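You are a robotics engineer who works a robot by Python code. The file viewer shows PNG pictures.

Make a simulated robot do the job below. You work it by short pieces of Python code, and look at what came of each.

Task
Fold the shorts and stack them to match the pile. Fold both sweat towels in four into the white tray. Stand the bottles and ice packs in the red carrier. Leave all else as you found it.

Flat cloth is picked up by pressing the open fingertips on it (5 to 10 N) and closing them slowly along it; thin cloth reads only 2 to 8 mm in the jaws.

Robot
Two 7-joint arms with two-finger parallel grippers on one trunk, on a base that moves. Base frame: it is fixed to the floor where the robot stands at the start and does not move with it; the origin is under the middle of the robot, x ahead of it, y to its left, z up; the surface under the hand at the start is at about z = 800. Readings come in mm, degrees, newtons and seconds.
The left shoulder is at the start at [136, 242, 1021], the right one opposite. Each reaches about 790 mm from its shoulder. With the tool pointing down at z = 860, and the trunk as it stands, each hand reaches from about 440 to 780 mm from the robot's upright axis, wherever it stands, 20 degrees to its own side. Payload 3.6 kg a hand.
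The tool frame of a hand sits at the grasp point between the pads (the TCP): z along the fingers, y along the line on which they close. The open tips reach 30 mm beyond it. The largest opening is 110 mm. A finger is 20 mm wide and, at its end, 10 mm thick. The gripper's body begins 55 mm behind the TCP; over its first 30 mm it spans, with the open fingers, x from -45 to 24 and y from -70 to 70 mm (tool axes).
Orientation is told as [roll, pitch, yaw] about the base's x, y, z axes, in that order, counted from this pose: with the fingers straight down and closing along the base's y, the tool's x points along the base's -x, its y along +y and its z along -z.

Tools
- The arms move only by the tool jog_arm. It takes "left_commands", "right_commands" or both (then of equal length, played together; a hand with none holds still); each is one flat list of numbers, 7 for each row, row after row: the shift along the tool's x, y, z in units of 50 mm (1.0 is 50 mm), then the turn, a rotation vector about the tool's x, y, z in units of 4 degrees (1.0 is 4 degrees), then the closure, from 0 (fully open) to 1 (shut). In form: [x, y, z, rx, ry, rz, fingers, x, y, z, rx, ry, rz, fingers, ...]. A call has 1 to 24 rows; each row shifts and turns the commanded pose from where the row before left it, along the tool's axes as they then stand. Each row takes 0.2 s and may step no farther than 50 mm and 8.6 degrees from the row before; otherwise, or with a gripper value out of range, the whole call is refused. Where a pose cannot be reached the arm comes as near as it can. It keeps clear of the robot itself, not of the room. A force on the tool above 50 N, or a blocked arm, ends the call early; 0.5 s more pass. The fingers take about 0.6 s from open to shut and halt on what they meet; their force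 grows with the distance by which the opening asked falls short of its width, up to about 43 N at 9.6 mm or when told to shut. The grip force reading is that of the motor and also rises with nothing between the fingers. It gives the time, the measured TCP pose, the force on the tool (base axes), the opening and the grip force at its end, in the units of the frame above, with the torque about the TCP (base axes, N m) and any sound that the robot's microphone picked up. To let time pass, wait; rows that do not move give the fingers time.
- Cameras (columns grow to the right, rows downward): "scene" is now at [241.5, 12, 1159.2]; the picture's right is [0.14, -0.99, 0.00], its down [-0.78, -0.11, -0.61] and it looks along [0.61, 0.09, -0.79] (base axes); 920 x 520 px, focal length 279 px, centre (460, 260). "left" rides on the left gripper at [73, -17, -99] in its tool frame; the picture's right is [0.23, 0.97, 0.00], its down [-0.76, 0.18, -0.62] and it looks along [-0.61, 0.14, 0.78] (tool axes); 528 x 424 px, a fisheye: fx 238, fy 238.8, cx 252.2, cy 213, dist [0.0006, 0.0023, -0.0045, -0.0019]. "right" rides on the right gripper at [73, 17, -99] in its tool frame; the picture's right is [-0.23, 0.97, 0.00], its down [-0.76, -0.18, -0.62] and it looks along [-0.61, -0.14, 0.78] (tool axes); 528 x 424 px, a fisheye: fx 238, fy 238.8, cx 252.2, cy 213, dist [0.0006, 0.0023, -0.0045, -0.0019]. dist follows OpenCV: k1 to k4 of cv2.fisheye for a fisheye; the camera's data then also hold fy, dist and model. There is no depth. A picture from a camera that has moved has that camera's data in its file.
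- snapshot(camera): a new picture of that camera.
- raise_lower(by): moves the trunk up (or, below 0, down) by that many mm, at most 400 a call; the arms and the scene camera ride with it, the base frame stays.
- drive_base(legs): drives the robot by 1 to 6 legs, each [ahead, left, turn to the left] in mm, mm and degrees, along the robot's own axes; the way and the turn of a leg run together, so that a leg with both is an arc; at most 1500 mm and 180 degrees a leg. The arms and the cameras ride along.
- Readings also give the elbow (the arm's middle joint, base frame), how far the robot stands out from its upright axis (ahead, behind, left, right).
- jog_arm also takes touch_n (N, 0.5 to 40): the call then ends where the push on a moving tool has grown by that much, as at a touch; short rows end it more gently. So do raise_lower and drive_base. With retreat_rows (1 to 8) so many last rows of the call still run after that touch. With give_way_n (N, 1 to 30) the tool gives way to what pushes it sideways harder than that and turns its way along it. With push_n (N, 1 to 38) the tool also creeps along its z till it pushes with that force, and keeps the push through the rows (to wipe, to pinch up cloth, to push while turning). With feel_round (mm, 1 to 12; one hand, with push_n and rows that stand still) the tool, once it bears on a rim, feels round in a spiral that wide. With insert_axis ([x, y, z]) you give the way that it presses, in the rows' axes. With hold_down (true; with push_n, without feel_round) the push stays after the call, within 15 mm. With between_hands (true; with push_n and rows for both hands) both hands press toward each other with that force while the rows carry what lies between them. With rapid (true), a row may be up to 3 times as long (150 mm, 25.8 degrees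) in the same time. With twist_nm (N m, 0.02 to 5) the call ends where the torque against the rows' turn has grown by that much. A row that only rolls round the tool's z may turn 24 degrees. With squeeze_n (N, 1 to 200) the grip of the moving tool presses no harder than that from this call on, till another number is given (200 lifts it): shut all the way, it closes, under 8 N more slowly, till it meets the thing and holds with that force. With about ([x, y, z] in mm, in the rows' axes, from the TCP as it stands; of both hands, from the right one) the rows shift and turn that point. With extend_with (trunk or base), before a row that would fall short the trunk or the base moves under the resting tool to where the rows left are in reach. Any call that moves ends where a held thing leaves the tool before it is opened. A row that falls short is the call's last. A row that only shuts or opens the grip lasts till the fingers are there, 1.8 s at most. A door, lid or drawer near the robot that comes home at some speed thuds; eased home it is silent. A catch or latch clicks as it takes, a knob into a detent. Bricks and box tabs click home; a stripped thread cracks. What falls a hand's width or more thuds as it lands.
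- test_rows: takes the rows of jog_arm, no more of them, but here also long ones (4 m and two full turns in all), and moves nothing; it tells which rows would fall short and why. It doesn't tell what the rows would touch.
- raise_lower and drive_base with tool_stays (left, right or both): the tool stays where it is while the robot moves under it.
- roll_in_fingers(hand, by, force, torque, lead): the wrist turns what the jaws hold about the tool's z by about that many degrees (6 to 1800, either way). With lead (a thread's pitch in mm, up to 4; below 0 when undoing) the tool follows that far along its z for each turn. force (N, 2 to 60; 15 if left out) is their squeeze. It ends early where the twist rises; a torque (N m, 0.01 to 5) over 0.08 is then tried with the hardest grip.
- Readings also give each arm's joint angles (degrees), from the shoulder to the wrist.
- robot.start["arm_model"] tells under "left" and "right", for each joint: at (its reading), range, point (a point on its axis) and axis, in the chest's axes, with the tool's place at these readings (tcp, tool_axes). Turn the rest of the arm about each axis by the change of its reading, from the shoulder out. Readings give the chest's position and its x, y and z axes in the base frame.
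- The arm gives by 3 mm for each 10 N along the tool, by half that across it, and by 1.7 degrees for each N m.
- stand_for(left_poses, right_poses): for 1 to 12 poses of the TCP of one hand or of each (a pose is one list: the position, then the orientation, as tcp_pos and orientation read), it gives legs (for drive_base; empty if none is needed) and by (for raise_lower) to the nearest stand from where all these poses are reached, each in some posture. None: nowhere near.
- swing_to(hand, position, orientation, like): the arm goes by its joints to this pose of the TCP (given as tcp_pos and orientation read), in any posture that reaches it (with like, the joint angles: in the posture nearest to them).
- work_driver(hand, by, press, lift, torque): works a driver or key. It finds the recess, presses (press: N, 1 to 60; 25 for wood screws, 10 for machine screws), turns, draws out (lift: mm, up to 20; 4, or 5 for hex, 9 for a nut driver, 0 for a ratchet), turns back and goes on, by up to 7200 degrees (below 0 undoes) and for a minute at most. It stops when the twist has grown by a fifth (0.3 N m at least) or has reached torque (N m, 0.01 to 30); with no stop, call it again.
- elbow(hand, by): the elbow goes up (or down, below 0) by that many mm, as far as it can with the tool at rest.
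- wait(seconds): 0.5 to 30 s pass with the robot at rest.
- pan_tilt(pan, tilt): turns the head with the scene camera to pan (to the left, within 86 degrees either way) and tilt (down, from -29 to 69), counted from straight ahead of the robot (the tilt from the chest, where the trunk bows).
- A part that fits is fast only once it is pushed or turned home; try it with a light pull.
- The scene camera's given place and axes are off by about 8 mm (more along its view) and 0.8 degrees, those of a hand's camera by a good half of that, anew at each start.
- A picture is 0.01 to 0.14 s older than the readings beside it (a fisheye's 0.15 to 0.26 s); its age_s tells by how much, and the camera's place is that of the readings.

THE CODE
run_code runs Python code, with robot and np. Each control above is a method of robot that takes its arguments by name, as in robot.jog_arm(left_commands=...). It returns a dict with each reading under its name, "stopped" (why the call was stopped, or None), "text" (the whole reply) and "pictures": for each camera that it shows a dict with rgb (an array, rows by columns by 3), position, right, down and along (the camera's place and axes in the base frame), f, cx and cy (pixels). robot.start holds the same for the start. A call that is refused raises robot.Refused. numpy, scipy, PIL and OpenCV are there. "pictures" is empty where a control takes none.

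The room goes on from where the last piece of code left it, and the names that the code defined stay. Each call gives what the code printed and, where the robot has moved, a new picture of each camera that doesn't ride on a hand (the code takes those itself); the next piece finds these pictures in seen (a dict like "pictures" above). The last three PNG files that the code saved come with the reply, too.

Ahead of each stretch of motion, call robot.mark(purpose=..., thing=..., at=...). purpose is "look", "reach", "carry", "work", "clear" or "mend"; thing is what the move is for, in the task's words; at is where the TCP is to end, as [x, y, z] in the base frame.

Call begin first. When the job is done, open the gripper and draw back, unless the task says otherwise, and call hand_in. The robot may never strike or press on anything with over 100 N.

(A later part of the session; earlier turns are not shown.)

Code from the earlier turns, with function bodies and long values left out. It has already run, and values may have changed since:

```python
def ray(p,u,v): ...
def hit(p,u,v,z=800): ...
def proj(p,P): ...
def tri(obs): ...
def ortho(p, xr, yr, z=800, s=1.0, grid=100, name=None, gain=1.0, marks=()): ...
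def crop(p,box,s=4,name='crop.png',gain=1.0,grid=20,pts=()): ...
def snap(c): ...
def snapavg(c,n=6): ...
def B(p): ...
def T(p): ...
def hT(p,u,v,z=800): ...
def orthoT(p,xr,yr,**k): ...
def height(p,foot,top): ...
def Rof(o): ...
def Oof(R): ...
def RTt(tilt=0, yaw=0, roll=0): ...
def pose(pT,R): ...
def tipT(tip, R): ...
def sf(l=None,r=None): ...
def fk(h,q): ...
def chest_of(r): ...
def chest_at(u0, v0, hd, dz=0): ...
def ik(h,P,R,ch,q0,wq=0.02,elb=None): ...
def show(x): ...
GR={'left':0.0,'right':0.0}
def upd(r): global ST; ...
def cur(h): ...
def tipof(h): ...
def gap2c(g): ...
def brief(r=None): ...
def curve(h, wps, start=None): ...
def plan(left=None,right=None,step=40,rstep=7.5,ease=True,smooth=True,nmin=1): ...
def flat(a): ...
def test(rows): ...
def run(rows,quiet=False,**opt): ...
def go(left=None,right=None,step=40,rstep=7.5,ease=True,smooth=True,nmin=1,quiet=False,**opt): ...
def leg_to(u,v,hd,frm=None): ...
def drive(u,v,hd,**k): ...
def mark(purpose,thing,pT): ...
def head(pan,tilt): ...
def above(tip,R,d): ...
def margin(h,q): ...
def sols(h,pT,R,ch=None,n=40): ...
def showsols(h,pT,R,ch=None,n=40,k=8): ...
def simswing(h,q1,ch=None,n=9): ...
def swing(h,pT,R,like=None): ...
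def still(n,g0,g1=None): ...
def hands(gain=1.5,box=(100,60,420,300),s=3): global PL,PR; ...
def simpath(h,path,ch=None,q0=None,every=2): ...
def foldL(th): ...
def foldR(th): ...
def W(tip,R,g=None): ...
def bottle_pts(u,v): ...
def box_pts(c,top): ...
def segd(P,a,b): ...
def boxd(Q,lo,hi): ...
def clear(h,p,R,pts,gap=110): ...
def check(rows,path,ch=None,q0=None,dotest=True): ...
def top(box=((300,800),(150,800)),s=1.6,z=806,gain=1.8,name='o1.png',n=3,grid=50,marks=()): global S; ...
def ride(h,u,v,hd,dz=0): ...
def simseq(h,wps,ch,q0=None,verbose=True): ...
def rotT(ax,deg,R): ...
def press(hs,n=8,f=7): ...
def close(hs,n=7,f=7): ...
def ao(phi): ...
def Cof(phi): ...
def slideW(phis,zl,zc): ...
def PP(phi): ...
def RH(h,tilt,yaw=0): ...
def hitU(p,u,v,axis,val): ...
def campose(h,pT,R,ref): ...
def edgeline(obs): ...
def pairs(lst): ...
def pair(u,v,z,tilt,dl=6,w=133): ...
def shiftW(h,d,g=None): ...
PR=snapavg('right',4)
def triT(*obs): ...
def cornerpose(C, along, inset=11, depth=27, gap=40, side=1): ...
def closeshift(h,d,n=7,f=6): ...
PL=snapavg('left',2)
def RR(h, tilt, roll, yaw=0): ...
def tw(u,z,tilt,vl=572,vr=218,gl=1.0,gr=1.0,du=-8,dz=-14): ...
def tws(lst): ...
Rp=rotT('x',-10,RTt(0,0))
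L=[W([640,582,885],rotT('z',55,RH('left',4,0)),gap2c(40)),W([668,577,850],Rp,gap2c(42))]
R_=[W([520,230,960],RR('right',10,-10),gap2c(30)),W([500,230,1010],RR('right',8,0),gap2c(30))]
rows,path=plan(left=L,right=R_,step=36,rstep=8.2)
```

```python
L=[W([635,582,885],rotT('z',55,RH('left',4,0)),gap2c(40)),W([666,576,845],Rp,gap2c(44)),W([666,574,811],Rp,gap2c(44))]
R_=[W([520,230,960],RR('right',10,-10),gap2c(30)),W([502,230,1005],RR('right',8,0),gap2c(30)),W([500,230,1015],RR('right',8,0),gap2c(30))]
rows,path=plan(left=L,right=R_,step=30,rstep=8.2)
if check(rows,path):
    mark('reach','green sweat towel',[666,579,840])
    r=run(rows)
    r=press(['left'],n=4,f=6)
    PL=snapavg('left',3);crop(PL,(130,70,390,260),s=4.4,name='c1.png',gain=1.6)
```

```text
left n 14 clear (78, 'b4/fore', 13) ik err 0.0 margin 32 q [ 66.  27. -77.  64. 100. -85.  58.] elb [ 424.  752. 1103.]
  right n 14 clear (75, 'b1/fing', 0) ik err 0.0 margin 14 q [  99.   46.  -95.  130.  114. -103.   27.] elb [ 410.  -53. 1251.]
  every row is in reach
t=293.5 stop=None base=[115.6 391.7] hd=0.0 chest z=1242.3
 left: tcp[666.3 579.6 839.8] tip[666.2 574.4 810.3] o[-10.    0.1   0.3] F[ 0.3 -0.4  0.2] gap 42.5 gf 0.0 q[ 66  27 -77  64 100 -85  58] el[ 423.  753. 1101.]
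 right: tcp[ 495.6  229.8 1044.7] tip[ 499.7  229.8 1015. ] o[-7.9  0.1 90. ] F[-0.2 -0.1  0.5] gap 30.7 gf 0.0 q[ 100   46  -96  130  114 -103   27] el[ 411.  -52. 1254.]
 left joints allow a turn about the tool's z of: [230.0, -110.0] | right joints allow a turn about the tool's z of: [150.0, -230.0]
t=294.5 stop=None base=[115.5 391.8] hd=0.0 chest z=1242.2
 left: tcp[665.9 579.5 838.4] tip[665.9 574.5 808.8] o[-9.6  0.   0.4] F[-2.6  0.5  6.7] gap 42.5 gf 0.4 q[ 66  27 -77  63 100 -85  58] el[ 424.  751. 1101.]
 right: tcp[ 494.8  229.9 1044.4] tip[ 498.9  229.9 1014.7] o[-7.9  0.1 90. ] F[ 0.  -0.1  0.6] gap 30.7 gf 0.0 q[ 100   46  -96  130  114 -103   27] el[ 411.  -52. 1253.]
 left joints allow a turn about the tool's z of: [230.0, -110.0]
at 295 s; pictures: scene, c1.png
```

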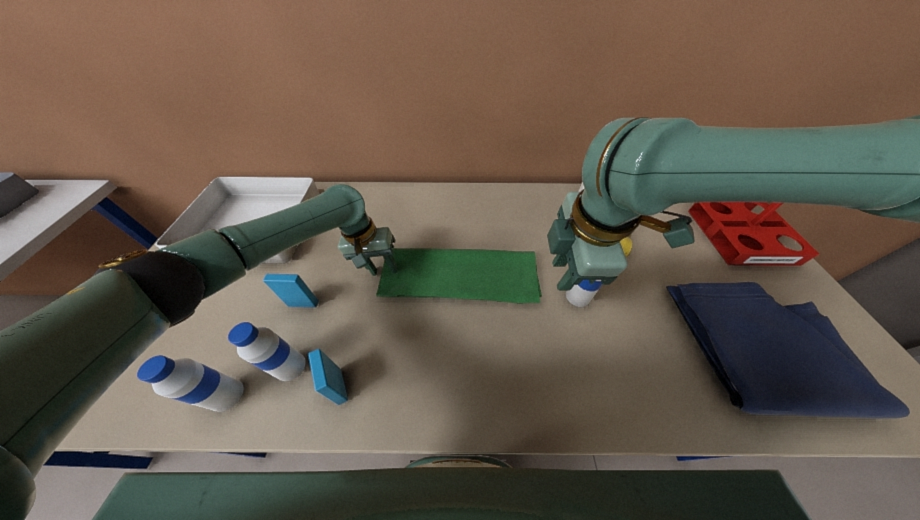

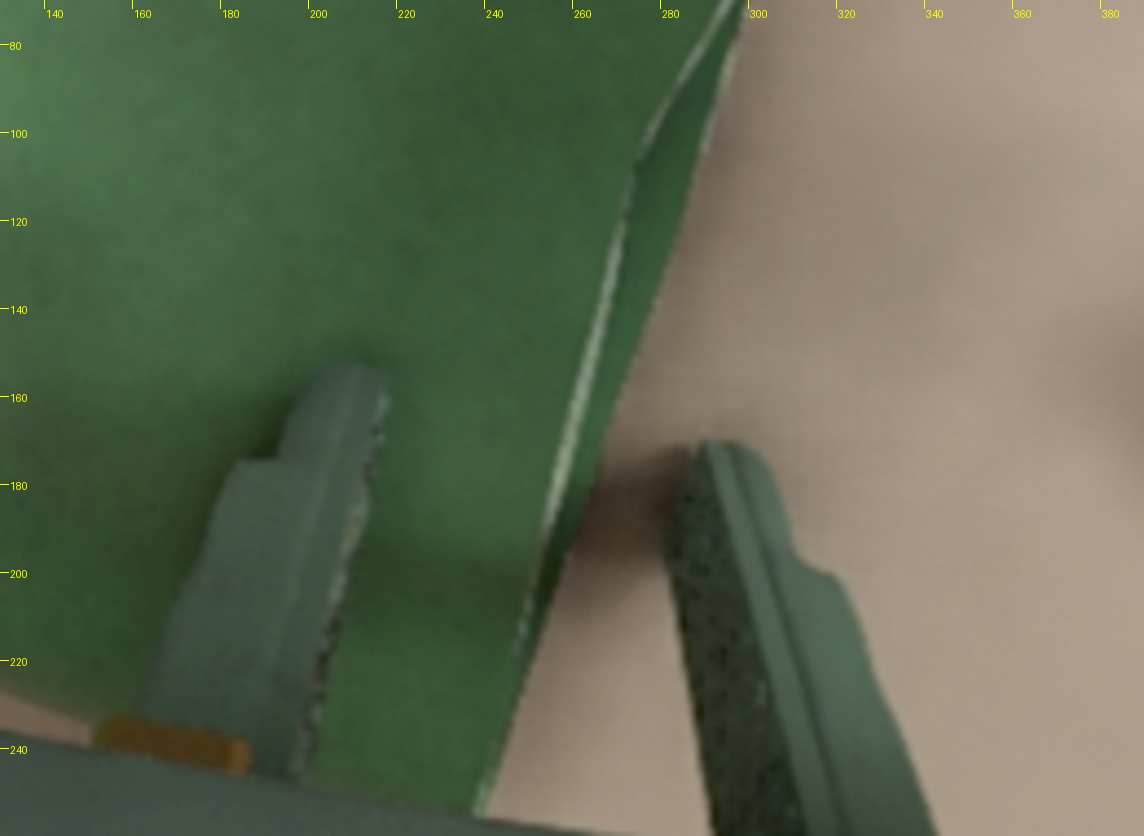

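```python
Rp=rotT('x',-6,RTt(0,0))
mark('reach','green sweat towel',[666,560,838])
rows,path=plan(left=[W([666,574,807],Rp,GR['left'])],nmin=4,ease=False)
r=run(rows,push_n=7,hold_down=True)
r=run({'left':closeshift('left',[0,-17],n=8)},push_n=7)
PL=snapavg('left',3);crop(PL,(130,70,390,260),s=4.4,name='c1.png',gain=1.6)
S=snapavg('scene',3);crop(S,(330,200,560,330),s=5,name='c2.png',gain=1.7)
```

```text
t=295.7 stop=None base=[115.6 391.7] hd=0.0 chest z=1242.2
 left: tcp[666.3 576.6 836.8] tip[666.2 573.2 807. ] o[-6.5  0.1 -0.4] F[-0.9  1.   5.9] gap 42.5 gf 0.1 q[ 67  26 -78  63  98 -87  60] el[ 428.  744. 1102.]
 right: tcp[ 495.   229.9 1044.6] tip[ 499.1  229.8 1014.9] o[-7.9  0.1 90. ] F[-0.1 -0.2  0.5] gap 30.7 gf 0.1 q[ 100   46  -96  130  114 -103   27] el[ 411.  -52. 1254.]
 left joints allow a turn about the tool's z of: [230.0, -110.0]
t=298.0 stop=None base=[115.6 391.7] hd=0.0 chest z=1242.2
 left: tcp[666.4 560.1 839.5] tip[666.4 556.7 809.7] o[-6.4 -0.1 -0.2] F[1.  0.1 6.1] gap 4.3 gf 42.7 q[ 67  24 -79  63  98 -87  63] el[ 432.  734. 1102.]
 right: tcp[ 495.1  229.8 1044.6] tip[ 499.2  229.8 1014.9] o[-7.9  0.1 90. ] F[-0.4  0.   0.1] gap 30.7 gf 0.0 q[ 100   46  -96  130  114 -103   27] el[ 411.  -52. 1254.]
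 left joints allow a turn about the tool's z of: [230.0, -110.0]
at 298 s; pictures: scene, c1.png, c2.png
```

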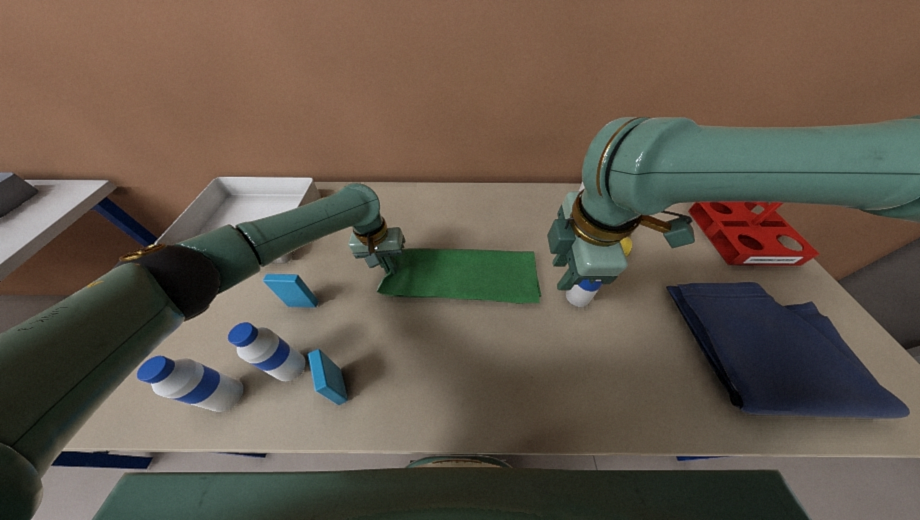

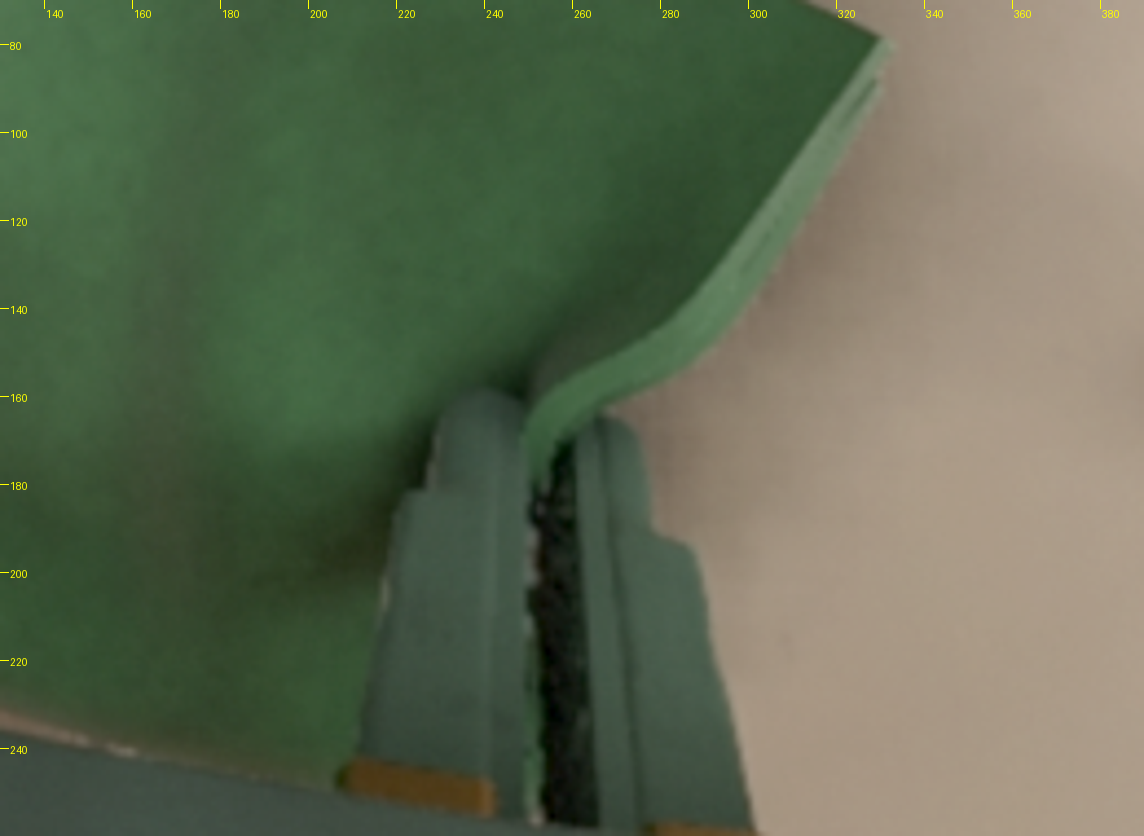

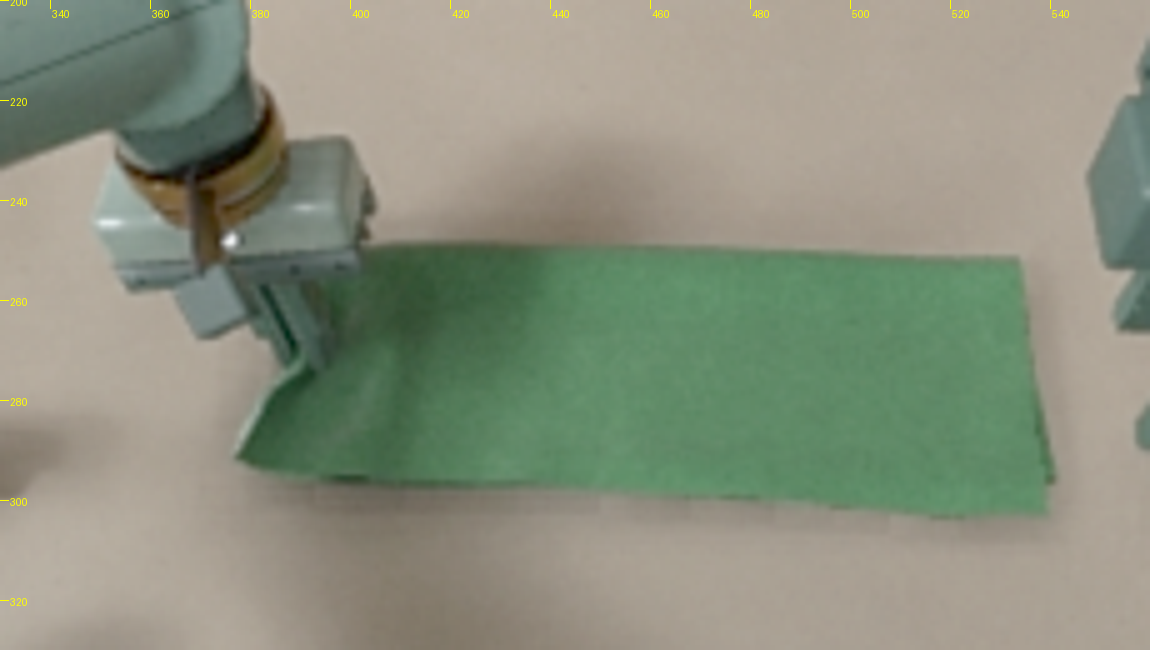

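```python
rows,path=plan(left=[W([666,548,880],rotT('x',-4,RTt(0,0)),1.0),W([666,500,1090],RTt(0,0),1.0)],step=30)
if check(rows,path):
    mark('carry','green sweat towel',[666,500,1120])
    r=run(rows)
    S=snapavg('scene',3);crop(S,(330,100,600,330),s=4,name='c2.png',gain=1.7)
    PL=snapavg('left',3);crop(PL,(130,30,390,260),s=4,name='c1.png',gain=1.6)
```

```text
left n 11 clear (89, 'b4/fore', 0) ik err 0.0 margin 30 q [ 100.   19.  -84.   72.  134. -122.   95.] elb [ 471.  710. 1268.]
  every row is in reach
t=300.7 stop=None base=[115.6 391.7] hd=0.0 chest z=1242.3
 left: tcp[ 665.8  500.4 1117.5] tip[ 665.9  500.4 1087.5] o[-0.1 -0.1  0. ] F[ 0.  -0.5 -0.9] gap 4.3 gf 42.9 q[ 100   20  -84   73  133 -122   95] el[ 472.  712. 1265.]
 right: tcp[ 495.6  229.9 1044.4] tip[ 499.7  229.9 1014.7] o[-7.8  0.1 90. ] F[-0.2  0.  -0.1] gap 30.7 gf 0.1 q[ 100   46  -96  130  114 -103   27] el[ 411.  -52. 1254.]
 left joints allow a turn about the tool's z of: [290.0, -110.0]
at 301 s; pictures: scene, c2.png, c1.png
```

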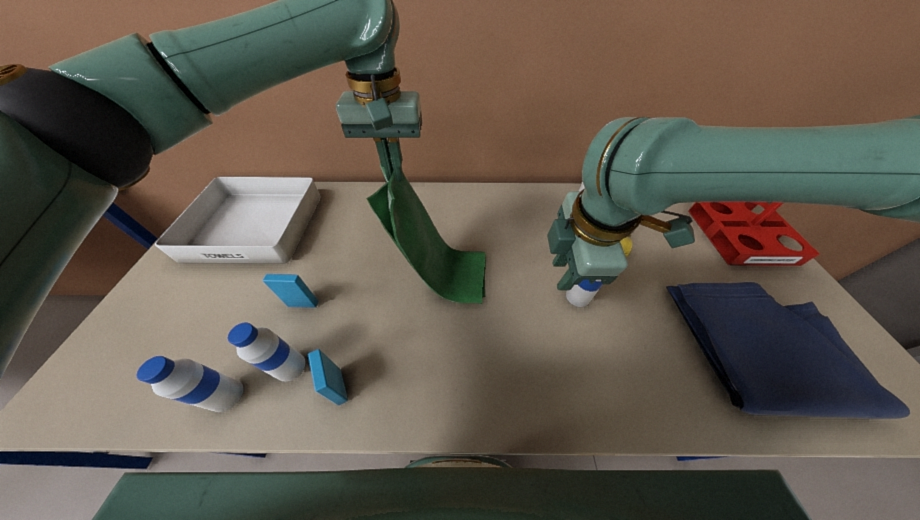

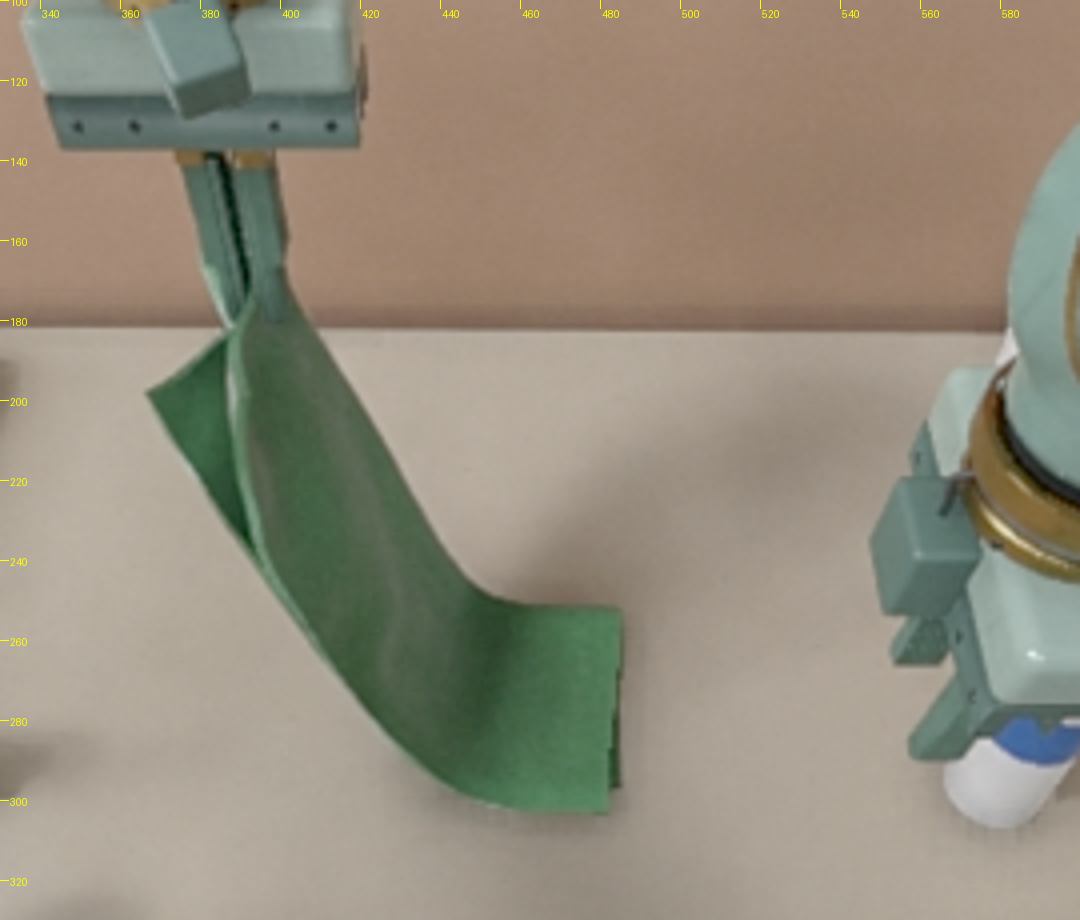

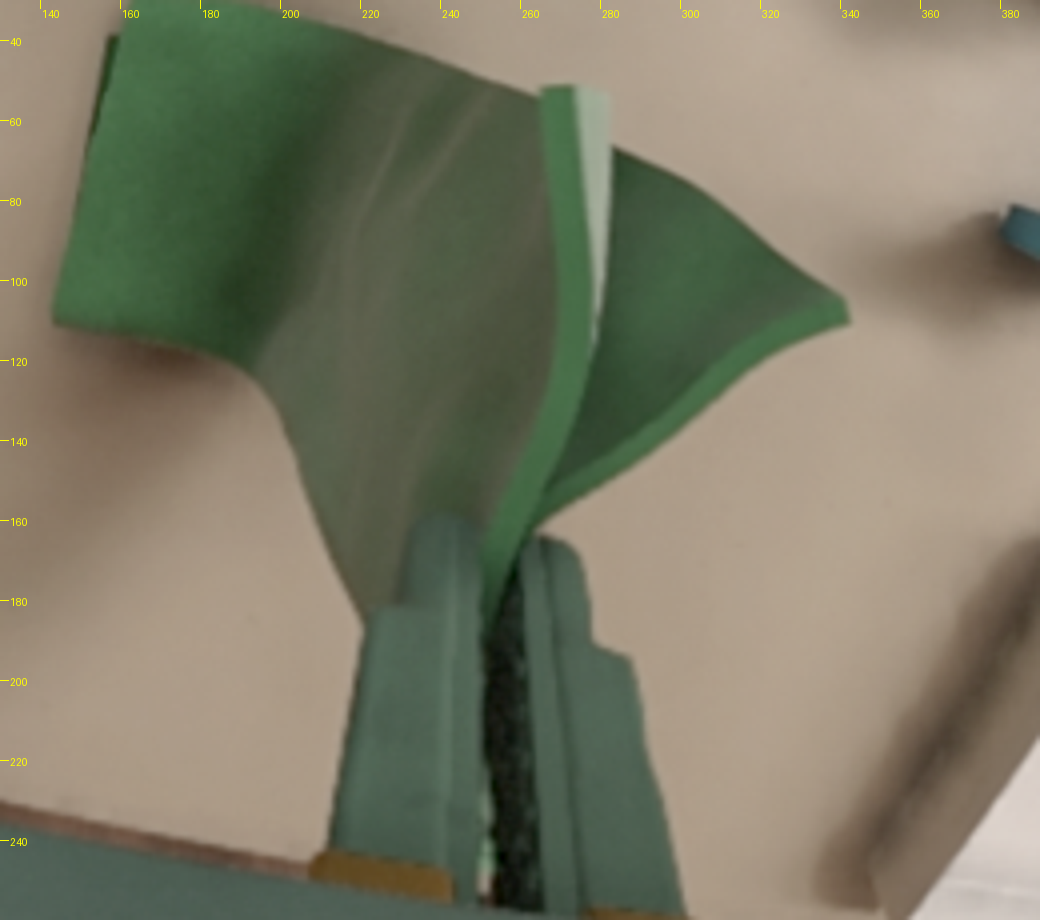

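```python
mark('carry','green sweat towel',[725,985,1325])
r=upd(robot.raise_lower(by=205));brief()
rows,path=plan(left=[W([668,545,1295],RH('left',8,0),1.0)],step=30,rstep=8)
if check(rows,path):
    r=run(rows,quiet=True)
    drive(172,830,0)
    S=snapavg('scene',3);crop(S,(230,100,520,380),s=4,name='c2.png',gain=1.7)
    PL=snapavg('left',3);crop(PL,(100,30,420,280),s=3.5,name='c1.png',gain=1.6)
```

```text
t=304.1 stop=None base=[115.6 391.7] hd=0.0 chest z=1449.5
 left: tcp[ 666.3  499.3 1321.3] tip[ 666.3  499.3 1291.3] o[-0.  -0.1  0. ] F[ 0.1 -0.4 -0.7] gap 4.3 gf 42.4 q[  98   15  -90   61  134 -116   85] el[ 444.  686. 1486.]
 right: tcp[ 496.4  229.2 1248.8] tip[ 500.5  229.2 1219.1] o[-7.8 -0.1 90. ] F[-0.4 -0.1  0.2] gap 30.7 gf 0.0 q[  98   44 -100  123  113  -97   19] el[ 384.  -46. 1474.]
  left n 13 clear (421, 'b4/upper', 12) ik err 0.0 margin 31 q [  87.   24.  -71.   75.  120. -125.    2.] elb [ 433.  736. 1438.]
  every row is in reach
t=310.5 stop=None base=[173.9 830.6] hd=-0.1 chest z=1449.3
 left: tcp[ 719.9  981.5 1325.6] tip[ 724.1  981.6 1295.9] o[  7.9   0.1 -90.1] F[ 0.  -0.9 -0.9] gap 4.3 gf 42.9 q[  87   24  -71   75  120 -125    2] el[ 489. 1174. 1440.]
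 right: tcp[ 551.3  665.7 1249.5] tip[ 555.5  665.7 1219.8] o[-7.9 -0.1 89.9] F[-0.6 -0.2  0.5] gap 30.7 gf 0.0 q[  98   44 -100  123  113  -97   19] el[ 439.  393. 1474.]
at 311 s; pictures: scene, c2.png, c1.png
```

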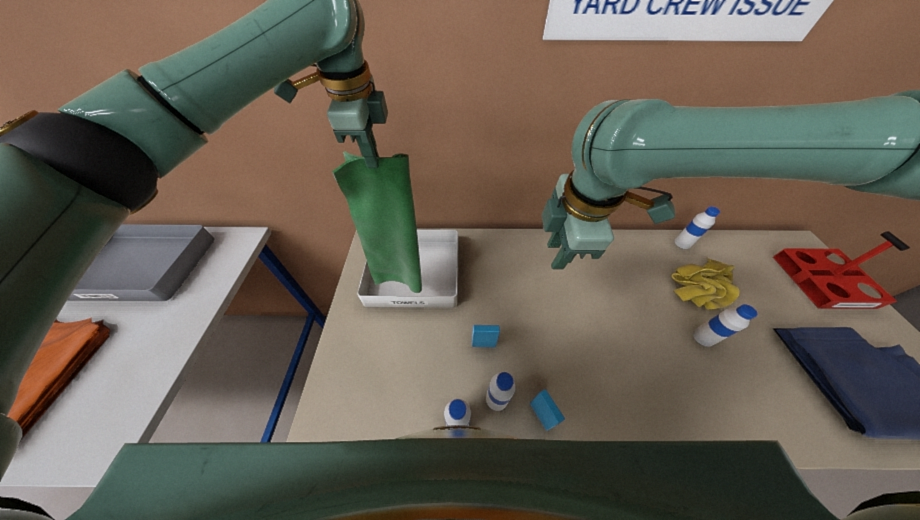

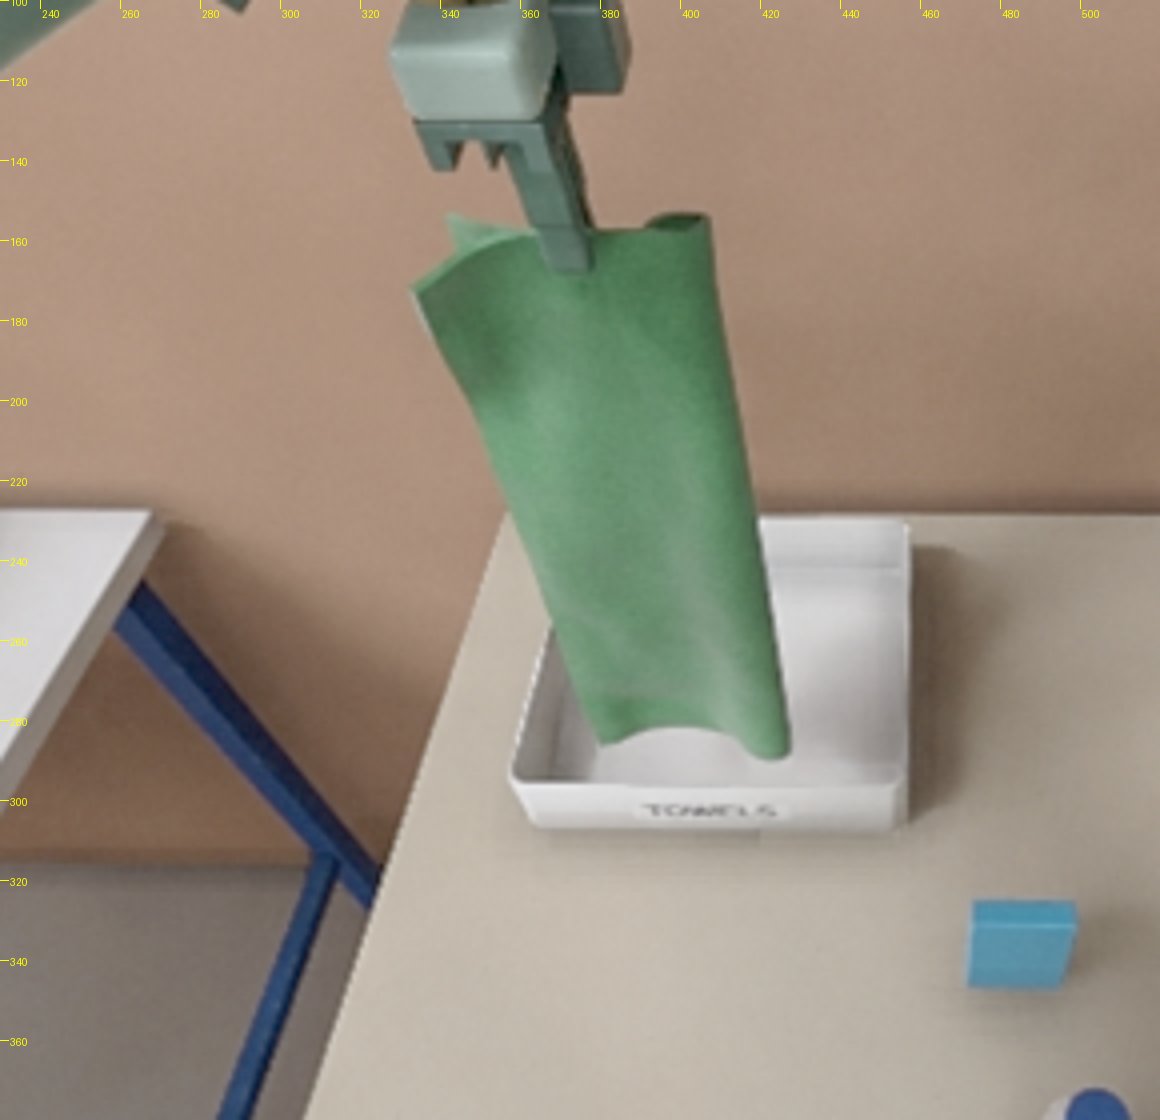

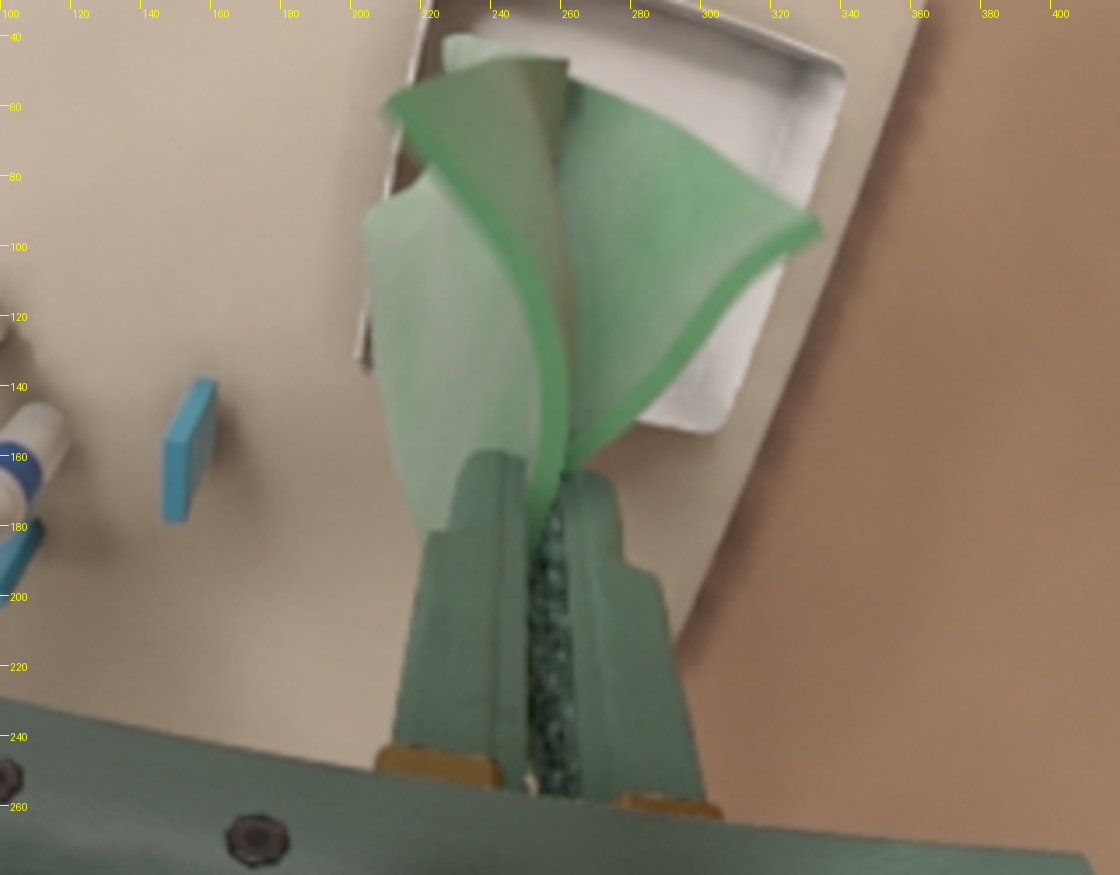

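```python
for z in (863,): 
    print([hT(S,*p,z) for p in [(357.5,295.5),(457,296.5),(457.5,229.5)]])
    print([hT(PL,*p,z) for p in [(342.5,49),(304,154.5),(201,134)]])
print(hT(S,363,307,803),hT(S,456,307.5,803),hT(S,454,242,806))
triT((S,381,286),(PL,227,41));triT((S,424,289.5),(PL,204,93))
print(tipof('left'))
```

```text
[array([ 700.4, 1138.2,  863. ]), array([697.1, 838.4, 863. ]), array([976.5, 838.7, 863. ])]
[array([ 971.5, 1131.3,  863. ]), array([966. , 828.7, 863. ]), array([686.4, 839.7, 863. ])]
[ 694.1 1136.7  803. ] [692.5 842.1 803. ] [966.8 852.2 806. ]
[ 707.8 1065.6  900.6] [array([-1.8,  0.7]), array([0.7, 2.4])]
[685.1 942.2 910.6] [array([-3.7,  2.1]), array([1.8, 5.1])]
[ 724.1  981.6 1295.9]
at 311 s; pictures: none, as the robot has not moved
```

```python
def lw(u,z,t,v=983,g=1.0): return W([u,v,z],RH('left',t,0),g)
mark('work','green sweat towel',[885,983,1040])
rows,path=plan(left=[lw(770,1285,10)],step=20)
if check(rows,path):
    run(rows,quiet=True)
    r=upd(robot.raise_lower(by=-85));brief()
    rows,path=plan(left=[lw(795,1175,16),lw(875,1110,33)],step=22)
    if check(rows,path):
        run(rows)
    S=snapavg('scene',3);crop(S,(280,100,520,340),s=4.5,name='c2.png',gain=1.5)
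    PL=snapavg('left',3);crop(PL,(60,0,420,280),s=3.2,name='c1.png',gain=1.4)
```

```text
left n 4 clear (424, 'tray/fing', 3) ik err 0.0 margin 39 q [  86.   18.  -68.   60.  110. -120.  -11.] elb [ 498. 1140. 1434.]
  every row is in reach
t=313.9 stop=None base=[174.  830.8] hd=-0.1 chest z=1364.3
 left: tcp[ 765.1  984.8 1230.4] tip[ 770.3  984.8 1200.9] o[ 10.   -0.1 -90.1] F[ 0.5 -1.  -0.8] gap 4.3 gf 43.2 q[  86   19  -68   64  111 -122   -8] el[ 505. 1149. 1346.]
 right: tcp[ 551.5  667.  1165.7] tip[ 555.7  667.1 1136. ] o[-8.  -0.1 89.9] F[-0.3  0.   0.3] gap 30.7 gf 0.0 q[ 100   44 -101  124  113  -97   20] el[ 445.  391. 1393.]
  left n 8 clear (264, 'tray/fing', 7) ik err 0.0 margin 37 q [ 77.  14. -70.  52.  71. -78. -30.] elb [ 502. 1123. 1291.]
  every row is in reach
t=316.0 stop=None base=[174.  830.8] hd=-0.1 chest z=1364.3
 left: tcp[ 858.3  982.7 1133.7] tip[ 874.5  982.8 1108.5] o[ 32.8   0.3 -90.1] F[ 0.3 -0.8  0. ] gap 4.3 gf 43.5 q[ 76  14 -68  52  70 -79 -30] el[ 501. 1122. 1286.]
 right: tcp[ 551.9  666.9 1164.6] tip[ 556.1  667.  1134.9] o[-7.9 -0.1 89.9] F[-0.2  0.3  0.3] gap 30.7 gf 0.1 q[ 100   44 -101  124  113  -97   20] el[ 445.  391. 1393.]
 left joints allow a turn about the tool's z of: [140.0, -210.0]
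at 316 s; pictures: scene, c2.png, c1.png
```

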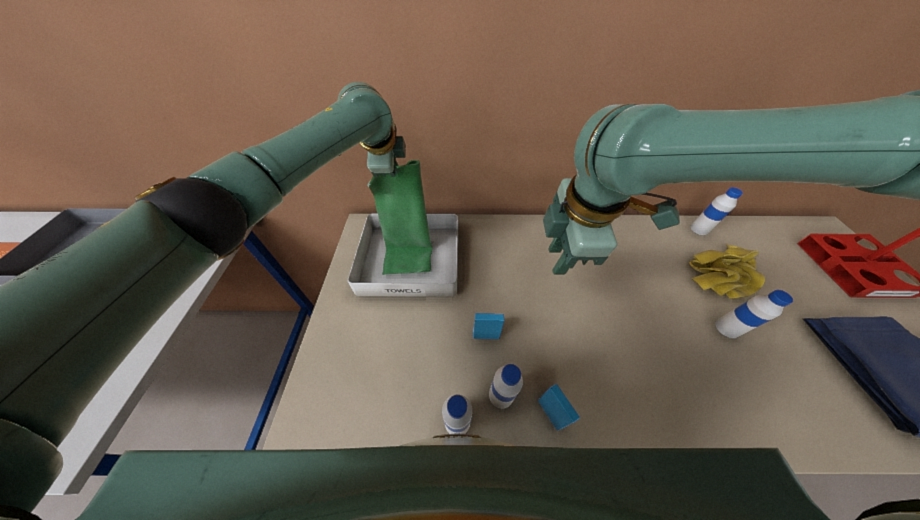

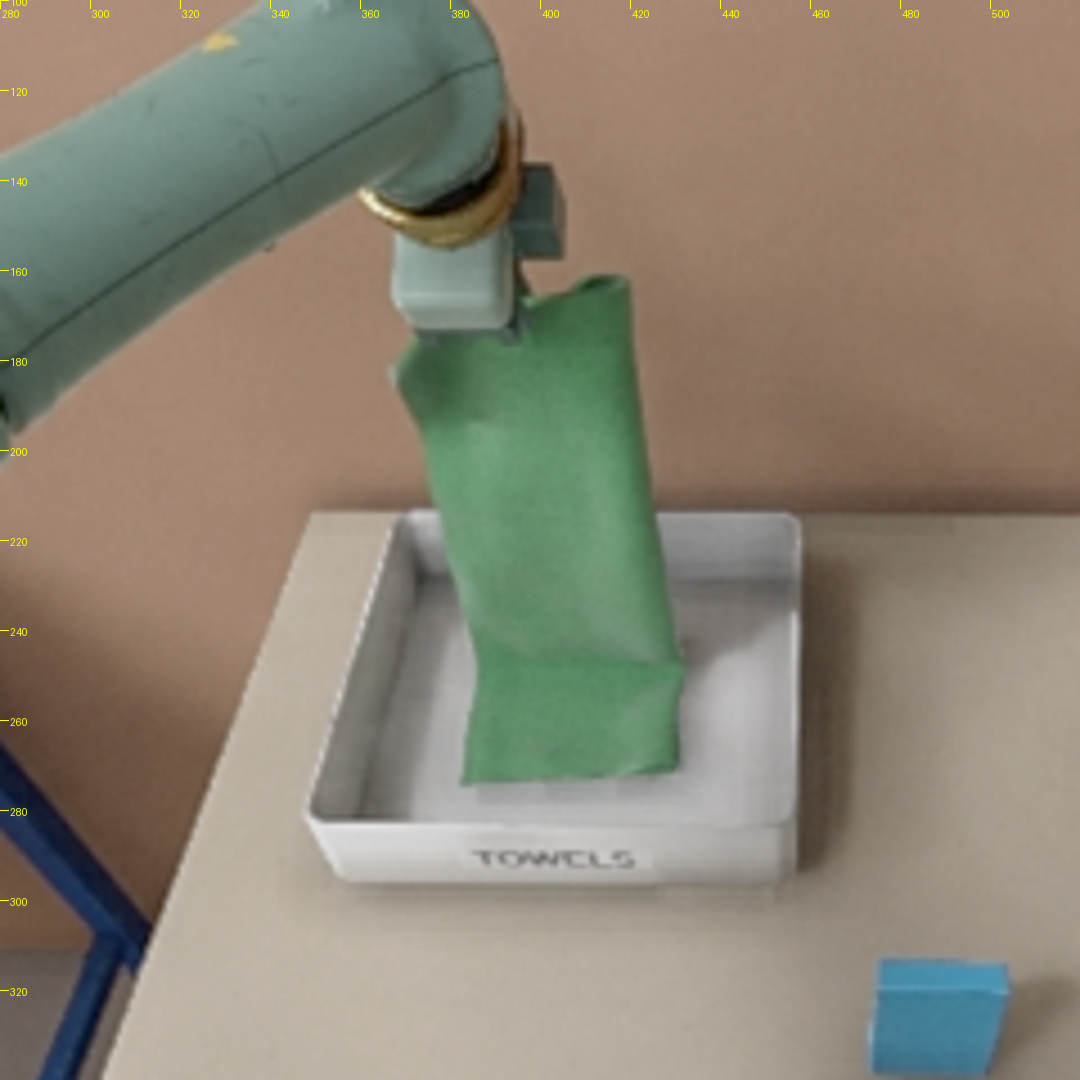

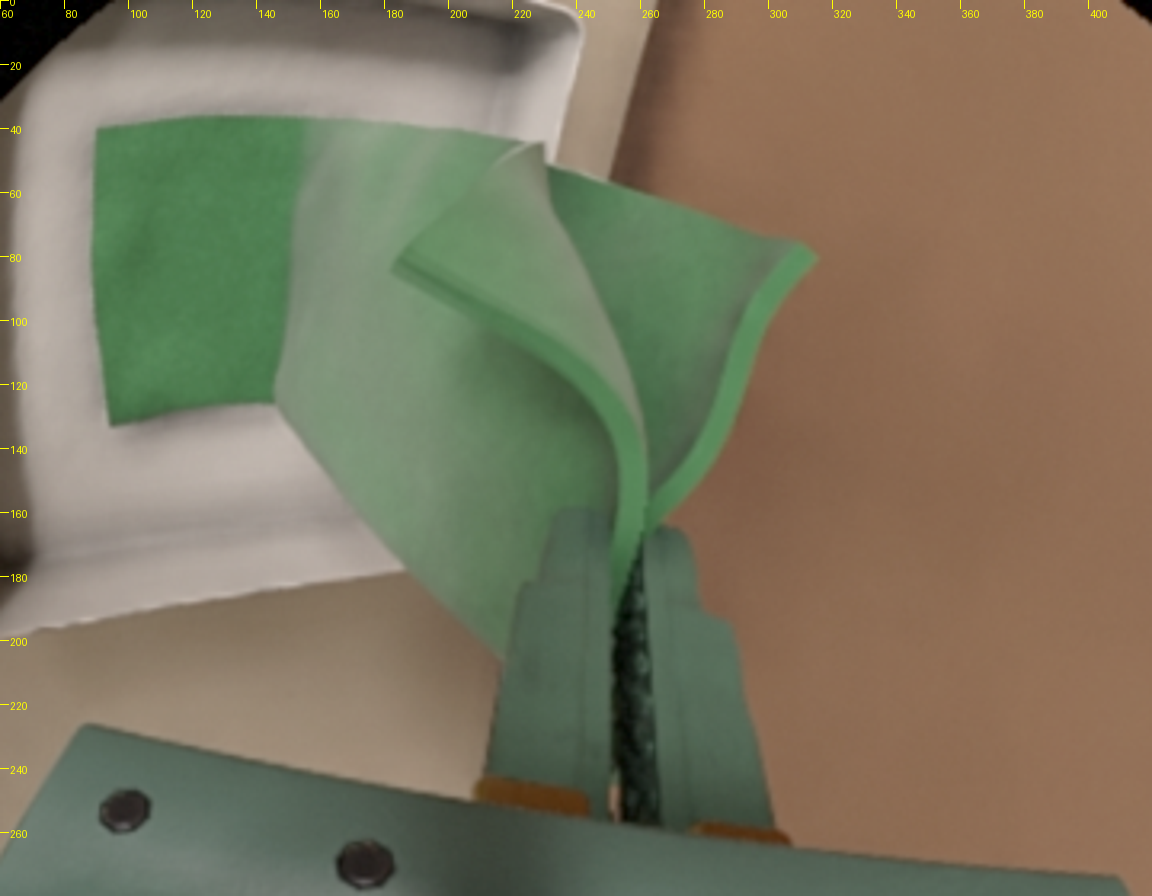

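```python
print(hT(S,382.5,274.5,812),hT(S,431,271,816),hT(PL,90,40,812),hT(PL,94,133,816))
mark('work','green sweat towel',[790,983,900])
r=upd(robot.raise_lower(by=-100));brief()
rows,path=plan(left=[lw(898,1000,38),lw(870,965,38),lw(800,905,30)],step=22)
if check(rows,path):
    run(rows)
S=snapavg('scene',3);crop(S,(280,130,520,340),s=4.5,name='c2.png',gain=1.5)
PL=snapavg('left',3);crop(PL,(60,0,420,280),s=3.2,name='c1.png',gain=1.4)
```

```text
[ 764.2 1065.2  812. ] [774.6 918.4 816. ] [ 764.5 1060.7  812. ] [772.6 910.9 816. ]
t=318.3 stop=None base=[174.  830.8] hd=-0.1 chest z=1263.7
 left: tcp[ 858.2  983.  1035.1] tip[ 874.4  983.1 1009.9] o[ 32.8   0.2 -90.1] F[ 0.3 -0.7  0. ] gap 4.3 gf 43.3 q[ 69  13 -49  61  59 -92 -30] el[ 506. 1121. 1143.]
 right: tcp[ 551.3  666.7 1065.6] tip[ 555.5  666.7 1035.9] o[-8.  -0.1 89.9] F[-0.7  0.1  0.3] gap 30.7 gf 0.0 q[ 104   45 -102  129  113  -96   23] el[ 460.  388. 1296.]
  left n 9 clear (80, 'tray/body', 8) ik err 0.0 margin 35 q [ 54.  20. -52.  77.  54. -89. -21.] elb [ 458. 1155. 1077.]
  every row is in reach
t=320.9 stop=None base=[174.  830.8] hd=-0.1 chest z=1263.6
 left: tcp[785.  983.3 929.8] tip[800.1 983.3 903.9] o[ 30.2  -0.2 -89.7] F[ 0.1 -0.8  0. ] gap 4.3 gf 43.2 q[ 53  20 -52  77  53 -89 -21] el[ 456. 1155. 1074.]
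 right: tcp[ 551.6  667.  1064.5] tip[ 555.8  667.  1034.8] o[-7.9 -0.1 89.9] F[-0.7  0.1  0.4] gap 30.7 gf 0.1 q[ 104   45 -102  129  113  -96   23] el[ 460.  388. 1295.]
 left joints allow a turn about the tool's z of: [160.0, -220.0]
at 321 s; pictures: scene, c2.png, c1.png
```

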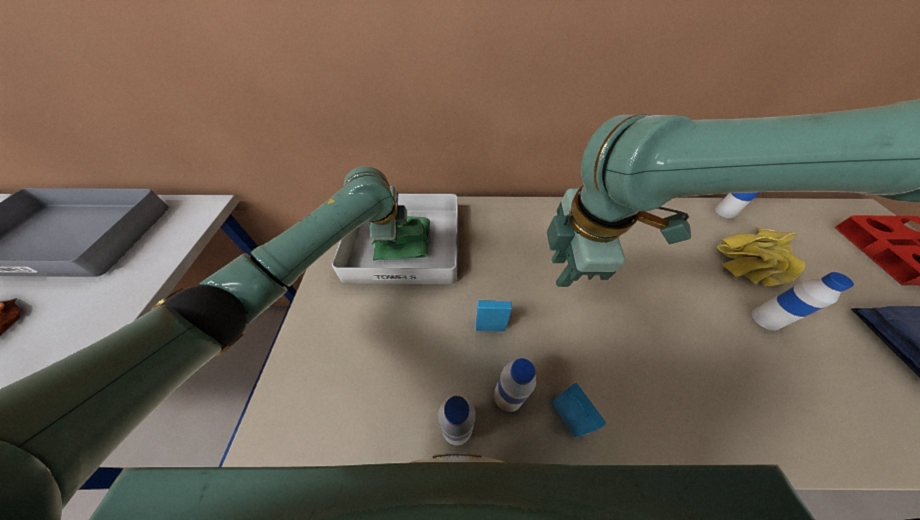

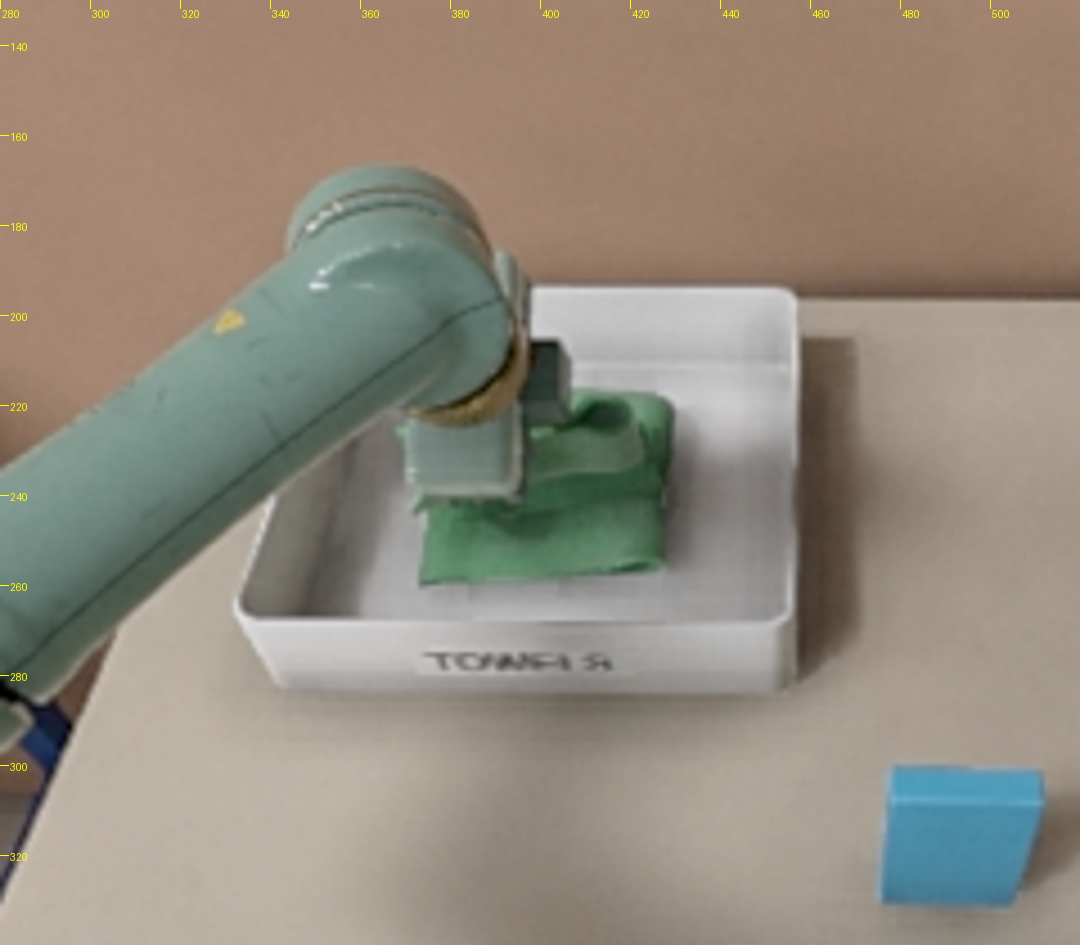

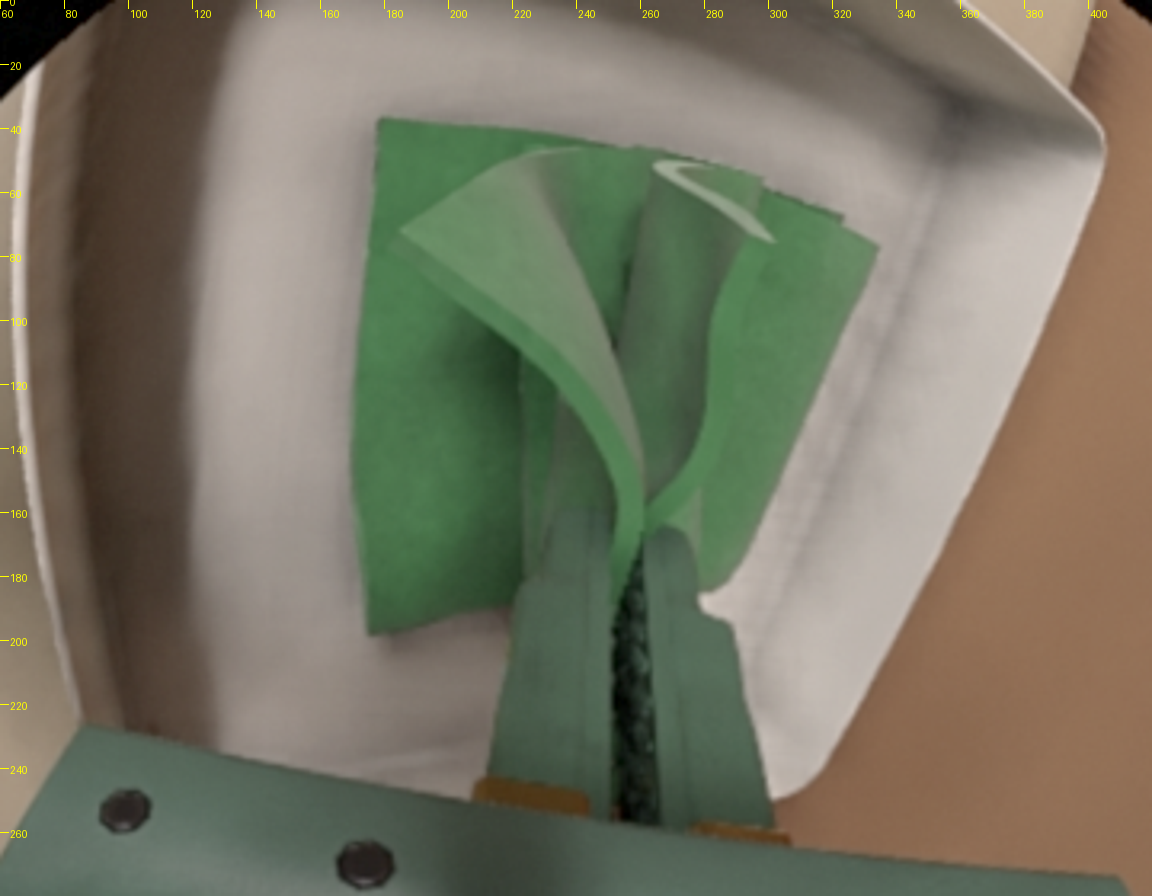

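```python
print(hT(PL,355,36,807),hT(PL,294,228,807),hT(PL,335,77,820))
mark('mend','green sweat towel',[920,985,1025])
rows,path=plan(left=[lw(835,1000,32,984),lw(880,1060,38,985),lw(925,1050,44,986),lw(945,1008,46,986)],step=24)
if check(rows,path):
    run(rows)
S=snapavg('scene',3);crop(S,(280,130,520,340),s=4.5,name='c2.png',gain=1.5)
PL=snapavg('left',3);crop(PL,(20,0,380,280),s=3.2,name='c1.png',gain=1.4)
```

```text
[ 964.5 1117.2  807. ] [995.3 799.2 807. ] [ 938.3 1056.3  820. ]
  left n 13 clear (89, 'tray/body', 0) ik err 0.0 margin 30 q [ 73.   7. -53.  42.  44. -62. -41.] elb [ 516. 1089. 1161.]
  every row is in reach
t=324.1 stop=None base=[174.  830.8] hd=-0.1 chest z=1263.8
 left: tcp[ 924.2  984.8 1028.6] tip[ 945.7  984.7 1007.6] o[ 45.7  -0.1 -90.3] F[-0.1 -0.9  0. ] gap 4.3 gf 42.7 q[ 73   7 -52  41  44 -62 -42] el[ 516. 1087. 1161.]
 right: tcp[ 551.7  667.1 1064.5] tip[ 555.8  667.1 1034.8] o[-7.9 -0.1 90. ] F[-0.4  0.   0.3] gap 30.7 gf 0.0 q[ 104   45 -102  129  113  -96   23] el[ 460.  388. 1295.]
 left joints allow a turn about the tool's z of: [140.0, -250.0]
at 325 s; pictures: scene, c2.png, c1.png
```

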